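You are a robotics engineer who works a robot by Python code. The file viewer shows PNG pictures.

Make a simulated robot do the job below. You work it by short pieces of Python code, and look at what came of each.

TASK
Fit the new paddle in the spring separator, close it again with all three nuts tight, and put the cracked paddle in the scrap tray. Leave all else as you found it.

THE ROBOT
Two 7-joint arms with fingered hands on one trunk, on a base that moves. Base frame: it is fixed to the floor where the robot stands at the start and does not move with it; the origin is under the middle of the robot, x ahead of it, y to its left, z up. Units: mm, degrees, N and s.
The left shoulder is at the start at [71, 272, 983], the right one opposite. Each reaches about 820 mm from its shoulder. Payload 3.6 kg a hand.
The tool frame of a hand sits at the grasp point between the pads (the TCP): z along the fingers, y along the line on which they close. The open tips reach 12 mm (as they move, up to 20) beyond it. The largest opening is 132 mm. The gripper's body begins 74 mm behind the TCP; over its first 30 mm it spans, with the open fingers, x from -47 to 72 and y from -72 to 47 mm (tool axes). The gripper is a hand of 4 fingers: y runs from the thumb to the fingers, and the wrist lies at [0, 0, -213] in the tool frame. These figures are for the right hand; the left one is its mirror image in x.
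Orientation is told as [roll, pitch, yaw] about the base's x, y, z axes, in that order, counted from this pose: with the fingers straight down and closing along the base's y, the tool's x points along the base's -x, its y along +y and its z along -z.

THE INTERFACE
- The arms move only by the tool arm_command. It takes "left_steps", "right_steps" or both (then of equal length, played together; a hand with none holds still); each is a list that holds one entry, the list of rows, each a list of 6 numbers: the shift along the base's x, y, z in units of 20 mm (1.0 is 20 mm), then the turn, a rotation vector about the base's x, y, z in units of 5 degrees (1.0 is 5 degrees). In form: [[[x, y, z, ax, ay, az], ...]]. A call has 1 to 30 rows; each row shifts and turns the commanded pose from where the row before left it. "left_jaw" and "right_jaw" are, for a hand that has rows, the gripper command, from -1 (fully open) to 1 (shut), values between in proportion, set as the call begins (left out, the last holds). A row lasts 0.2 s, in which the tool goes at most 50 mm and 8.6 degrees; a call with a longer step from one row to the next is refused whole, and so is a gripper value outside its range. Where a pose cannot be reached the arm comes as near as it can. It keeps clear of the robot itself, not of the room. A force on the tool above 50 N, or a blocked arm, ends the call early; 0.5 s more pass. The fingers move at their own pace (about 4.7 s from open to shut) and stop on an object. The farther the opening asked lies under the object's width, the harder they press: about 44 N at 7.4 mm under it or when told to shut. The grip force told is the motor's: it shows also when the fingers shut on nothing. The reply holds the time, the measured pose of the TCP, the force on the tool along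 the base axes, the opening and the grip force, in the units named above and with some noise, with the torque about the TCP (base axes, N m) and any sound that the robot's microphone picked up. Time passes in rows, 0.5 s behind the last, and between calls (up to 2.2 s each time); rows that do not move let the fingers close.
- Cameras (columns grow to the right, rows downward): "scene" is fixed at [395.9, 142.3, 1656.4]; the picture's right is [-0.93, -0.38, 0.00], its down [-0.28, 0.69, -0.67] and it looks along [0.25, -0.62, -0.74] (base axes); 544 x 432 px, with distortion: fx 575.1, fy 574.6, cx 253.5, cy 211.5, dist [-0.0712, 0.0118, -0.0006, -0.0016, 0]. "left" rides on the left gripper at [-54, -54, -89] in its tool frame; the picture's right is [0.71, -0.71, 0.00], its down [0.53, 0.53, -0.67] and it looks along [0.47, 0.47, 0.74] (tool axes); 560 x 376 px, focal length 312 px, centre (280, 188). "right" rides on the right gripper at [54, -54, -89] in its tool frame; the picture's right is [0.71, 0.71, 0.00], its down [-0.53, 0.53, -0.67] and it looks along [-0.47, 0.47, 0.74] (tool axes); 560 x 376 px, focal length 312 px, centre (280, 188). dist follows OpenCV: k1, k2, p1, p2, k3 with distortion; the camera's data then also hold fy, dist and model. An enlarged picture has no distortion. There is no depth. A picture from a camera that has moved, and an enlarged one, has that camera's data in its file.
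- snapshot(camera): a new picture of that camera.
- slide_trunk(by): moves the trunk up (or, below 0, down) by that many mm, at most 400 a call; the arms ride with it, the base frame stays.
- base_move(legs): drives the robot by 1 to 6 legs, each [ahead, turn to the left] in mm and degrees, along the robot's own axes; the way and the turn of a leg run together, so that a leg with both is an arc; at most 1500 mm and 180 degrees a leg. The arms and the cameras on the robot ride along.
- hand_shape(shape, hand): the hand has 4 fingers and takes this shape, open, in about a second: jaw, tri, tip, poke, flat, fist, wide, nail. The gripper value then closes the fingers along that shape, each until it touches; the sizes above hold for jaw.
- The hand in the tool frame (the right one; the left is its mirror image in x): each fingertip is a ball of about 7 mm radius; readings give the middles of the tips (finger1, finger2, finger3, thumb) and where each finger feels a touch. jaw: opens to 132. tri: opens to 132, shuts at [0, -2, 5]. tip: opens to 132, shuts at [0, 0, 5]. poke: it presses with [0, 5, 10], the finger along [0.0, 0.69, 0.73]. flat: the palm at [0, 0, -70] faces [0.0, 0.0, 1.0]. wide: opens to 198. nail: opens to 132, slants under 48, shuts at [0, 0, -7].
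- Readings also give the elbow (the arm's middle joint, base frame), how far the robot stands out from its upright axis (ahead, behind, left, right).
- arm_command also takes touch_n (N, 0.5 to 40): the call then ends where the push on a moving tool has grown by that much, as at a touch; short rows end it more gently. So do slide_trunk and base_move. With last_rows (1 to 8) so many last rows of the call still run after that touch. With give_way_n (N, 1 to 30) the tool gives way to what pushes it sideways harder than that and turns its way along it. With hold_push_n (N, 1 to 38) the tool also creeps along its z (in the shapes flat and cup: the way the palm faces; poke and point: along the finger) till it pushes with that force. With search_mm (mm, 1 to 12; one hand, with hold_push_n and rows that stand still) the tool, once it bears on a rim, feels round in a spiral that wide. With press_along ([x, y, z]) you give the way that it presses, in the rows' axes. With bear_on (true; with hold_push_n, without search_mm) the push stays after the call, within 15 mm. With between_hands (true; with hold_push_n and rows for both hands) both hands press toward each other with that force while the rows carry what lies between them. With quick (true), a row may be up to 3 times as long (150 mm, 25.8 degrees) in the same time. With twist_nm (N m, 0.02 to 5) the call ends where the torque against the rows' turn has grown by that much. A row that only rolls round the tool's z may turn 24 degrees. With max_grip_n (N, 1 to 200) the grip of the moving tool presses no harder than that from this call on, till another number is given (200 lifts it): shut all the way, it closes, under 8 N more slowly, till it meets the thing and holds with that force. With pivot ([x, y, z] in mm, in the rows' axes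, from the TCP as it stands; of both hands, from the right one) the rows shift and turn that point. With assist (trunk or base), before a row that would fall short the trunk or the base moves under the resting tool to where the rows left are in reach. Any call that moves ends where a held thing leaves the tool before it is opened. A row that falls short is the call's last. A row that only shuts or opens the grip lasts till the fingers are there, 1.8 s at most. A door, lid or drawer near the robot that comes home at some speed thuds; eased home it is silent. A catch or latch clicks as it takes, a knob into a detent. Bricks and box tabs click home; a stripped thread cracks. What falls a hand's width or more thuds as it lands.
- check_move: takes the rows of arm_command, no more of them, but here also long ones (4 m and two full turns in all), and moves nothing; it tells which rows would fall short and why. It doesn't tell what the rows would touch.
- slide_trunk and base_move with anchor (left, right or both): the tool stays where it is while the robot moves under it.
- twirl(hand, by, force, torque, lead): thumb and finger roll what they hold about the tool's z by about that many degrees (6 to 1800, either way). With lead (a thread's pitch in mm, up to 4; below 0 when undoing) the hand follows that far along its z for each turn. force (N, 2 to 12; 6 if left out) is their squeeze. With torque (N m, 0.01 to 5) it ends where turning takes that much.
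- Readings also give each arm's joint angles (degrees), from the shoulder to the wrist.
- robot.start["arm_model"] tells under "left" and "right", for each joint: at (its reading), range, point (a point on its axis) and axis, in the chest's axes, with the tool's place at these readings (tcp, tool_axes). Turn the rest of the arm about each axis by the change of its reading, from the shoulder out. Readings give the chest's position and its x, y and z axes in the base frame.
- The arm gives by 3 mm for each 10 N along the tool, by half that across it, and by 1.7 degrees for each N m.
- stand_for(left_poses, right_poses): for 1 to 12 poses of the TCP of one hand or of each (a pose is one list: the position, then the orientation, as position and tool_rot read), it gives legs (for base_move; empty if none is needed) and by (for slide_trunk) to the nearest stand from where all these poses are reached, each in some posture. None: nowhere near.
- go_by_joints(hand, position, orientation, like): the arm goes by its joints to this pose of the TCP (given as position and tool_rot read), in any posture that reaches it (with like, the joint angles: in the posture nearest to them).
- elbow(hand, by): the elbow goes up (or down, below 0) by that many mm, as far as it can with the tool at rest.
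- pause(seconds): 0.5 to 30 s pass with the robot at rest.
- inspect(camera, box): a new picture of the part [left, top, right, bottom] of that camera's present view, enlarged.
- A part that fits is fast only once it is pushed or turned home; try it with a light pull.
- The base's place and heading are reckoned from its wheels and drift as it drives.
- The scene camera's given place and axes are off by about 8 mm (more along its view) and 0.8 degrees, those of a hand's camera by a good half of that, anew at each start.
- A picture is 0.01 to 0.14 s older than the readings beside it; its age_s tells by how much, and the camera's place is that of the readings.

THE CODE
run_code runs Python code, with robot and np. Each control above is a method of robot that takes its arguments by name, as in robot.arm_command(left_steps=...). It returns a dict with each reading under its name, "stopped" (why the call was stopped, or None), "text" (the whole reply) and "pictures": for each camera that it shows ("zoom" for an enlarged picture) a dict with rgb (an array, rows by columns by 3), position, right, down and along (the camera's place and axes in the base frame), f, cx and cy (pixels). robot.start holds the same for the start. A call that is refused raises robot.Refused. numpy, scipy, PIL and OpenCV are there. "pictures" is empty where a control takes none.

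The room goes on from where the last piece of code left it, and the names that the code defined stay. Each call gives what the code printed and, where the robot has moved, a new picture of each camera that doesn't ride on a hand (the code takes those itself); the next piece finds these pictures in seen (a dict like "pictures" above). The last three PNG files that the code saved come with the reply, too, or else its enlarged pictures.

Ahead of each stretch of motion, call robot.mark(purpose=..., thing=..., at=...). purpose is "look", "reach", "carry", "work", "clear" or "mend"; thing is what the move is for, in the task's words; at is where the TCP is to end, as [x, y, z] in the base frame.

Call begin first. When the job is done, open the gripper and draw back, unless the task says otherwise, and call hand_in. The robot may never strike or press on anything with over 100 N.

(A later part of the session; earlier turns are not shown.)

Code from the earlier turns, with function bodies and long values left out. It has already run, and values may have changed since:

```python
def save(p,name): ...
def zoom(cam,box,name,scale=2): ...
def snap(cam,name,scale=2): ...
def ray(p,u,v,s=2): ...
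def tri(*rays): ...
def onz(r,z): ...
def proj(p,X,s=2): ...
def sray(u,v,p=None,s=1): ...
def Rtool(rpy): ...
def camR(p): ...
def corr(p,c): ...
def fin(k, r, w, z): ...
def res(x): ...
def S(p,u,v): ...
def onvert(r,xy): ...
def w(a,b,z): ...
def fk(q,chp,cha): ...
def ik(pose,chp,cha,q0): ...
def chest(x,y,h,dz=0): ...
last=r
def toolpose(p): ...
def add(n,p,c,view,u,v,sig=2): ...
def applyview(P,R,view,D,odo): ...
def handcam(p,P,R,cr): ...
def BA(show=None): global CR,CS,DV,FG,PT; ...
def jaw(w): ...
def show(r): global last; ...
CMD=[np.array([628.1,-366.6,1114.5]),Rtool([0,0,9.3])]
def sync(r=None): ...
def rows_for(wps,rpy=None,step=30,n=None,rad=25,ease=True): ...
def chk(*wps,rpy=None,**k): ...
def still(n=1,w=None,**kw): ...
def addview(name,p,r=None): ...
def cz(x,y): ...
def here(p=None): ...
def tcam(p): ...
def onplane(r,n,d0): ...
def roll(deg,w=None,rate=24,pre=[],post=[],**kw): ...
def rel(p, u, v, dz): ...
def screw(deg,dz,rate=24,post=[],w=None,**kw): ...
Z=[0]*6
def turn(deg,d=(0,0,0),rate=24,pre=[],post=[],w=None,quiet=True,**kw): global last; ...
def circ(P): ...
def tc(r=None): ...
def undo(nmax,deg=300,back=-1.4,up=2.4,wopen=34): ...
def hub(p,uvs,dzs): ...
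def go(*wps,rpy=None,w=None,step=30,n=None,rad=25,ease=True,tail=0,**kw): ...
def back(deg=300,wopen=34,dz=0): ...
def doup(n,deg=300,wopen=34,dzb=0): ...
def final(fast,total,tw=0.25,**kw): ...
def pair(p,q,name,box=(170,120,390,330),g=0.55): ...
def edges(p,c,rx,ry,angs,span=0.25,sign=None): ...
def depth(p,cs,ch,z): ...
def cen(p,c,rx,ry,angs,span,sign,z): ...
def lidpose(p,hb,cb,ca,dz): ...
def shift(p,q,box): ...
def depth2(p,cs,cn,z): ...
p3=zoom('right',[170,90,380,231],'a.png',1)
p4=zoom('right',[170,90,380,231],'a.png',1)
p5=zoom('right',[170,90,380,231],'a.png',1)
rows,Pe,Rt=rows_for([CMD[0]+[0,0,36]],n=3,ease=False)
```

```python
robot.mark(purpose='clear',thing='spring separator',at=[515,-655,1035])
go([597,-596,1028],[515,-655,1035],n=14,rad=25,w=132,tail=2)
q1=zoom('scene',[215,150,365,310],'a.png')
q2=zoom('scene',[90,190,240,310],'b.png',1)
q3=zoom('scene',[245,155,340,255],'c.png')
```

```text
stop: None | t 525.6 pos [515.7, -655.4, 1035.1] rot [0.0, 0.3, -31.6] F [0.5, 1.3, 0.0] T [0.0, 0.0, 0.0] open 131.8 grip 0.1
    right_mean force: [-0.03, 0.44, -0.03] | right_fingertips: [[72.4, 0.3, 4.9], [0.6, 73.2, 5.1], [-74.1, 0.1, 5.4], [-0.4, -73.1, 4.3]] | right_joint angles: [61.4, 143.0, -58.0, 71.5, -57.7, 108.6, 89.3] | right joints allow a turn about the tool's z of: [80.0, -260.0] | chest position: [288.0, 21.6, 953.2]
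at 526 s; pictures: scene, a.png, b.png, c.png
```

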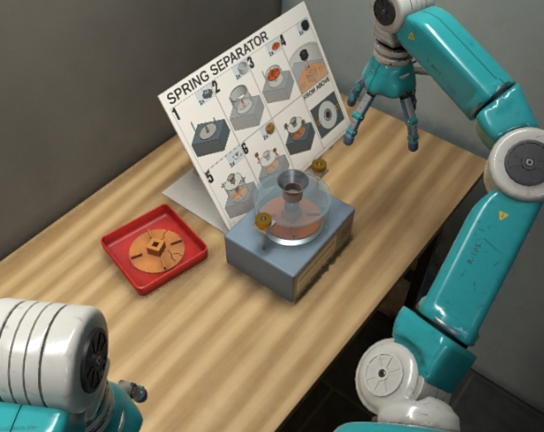

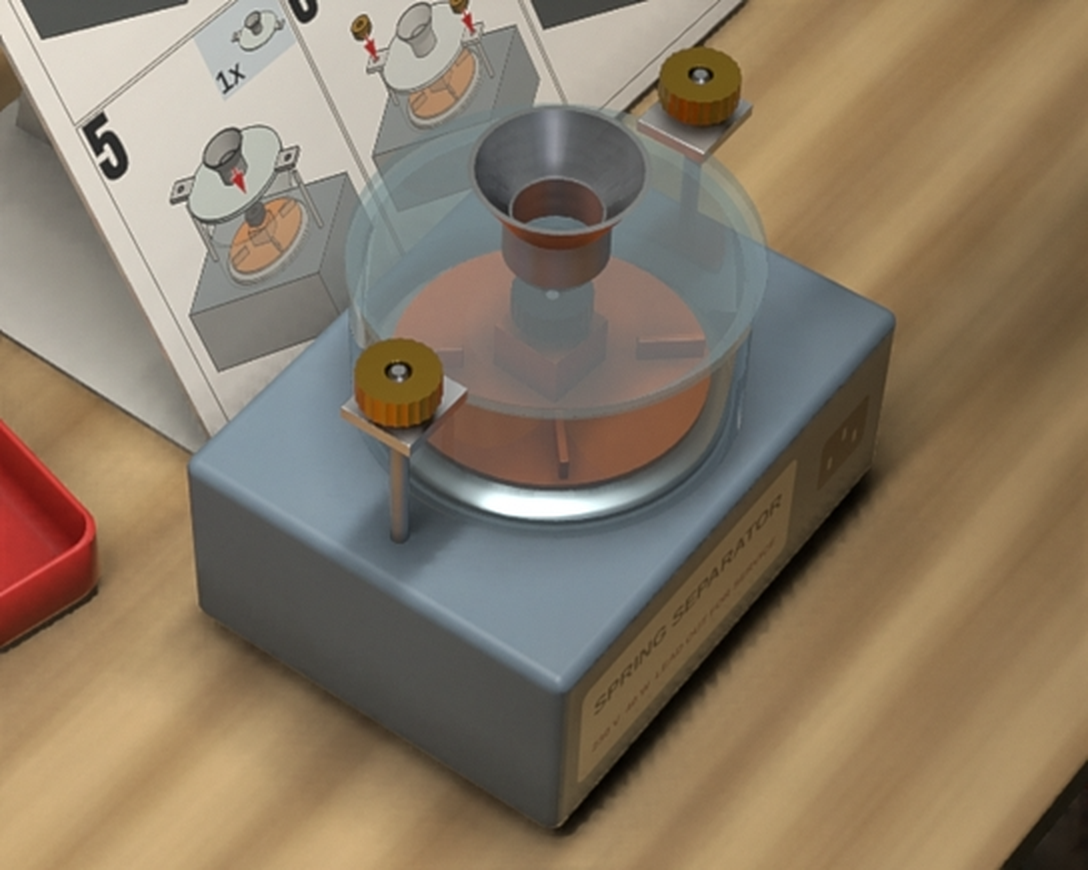

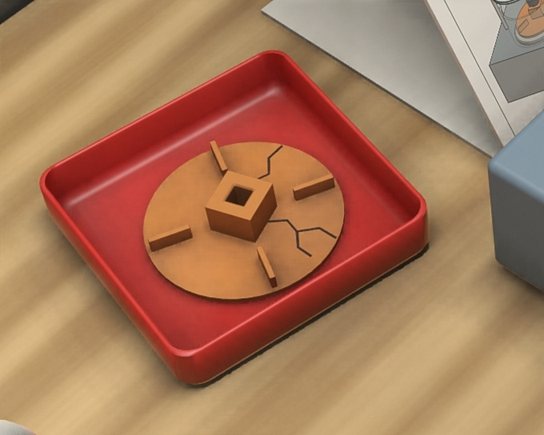

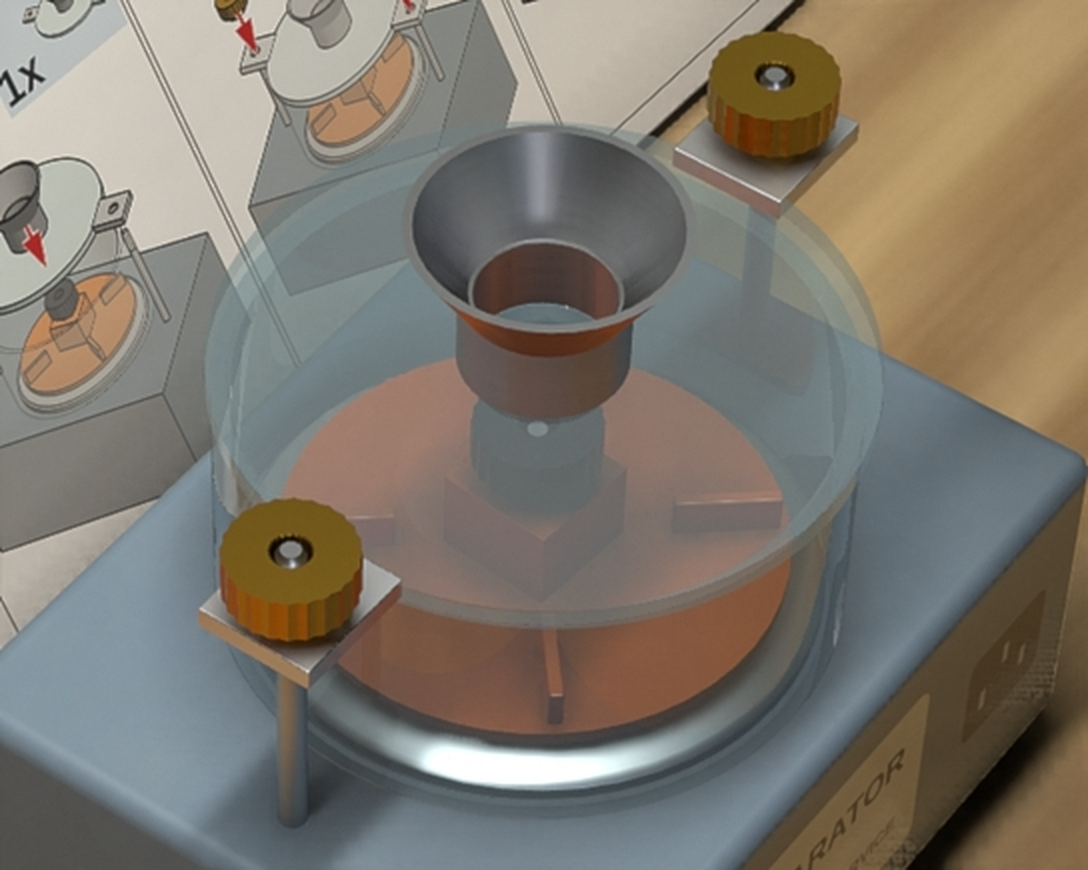

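Request:
hand_in()

```text
Handed in.
```

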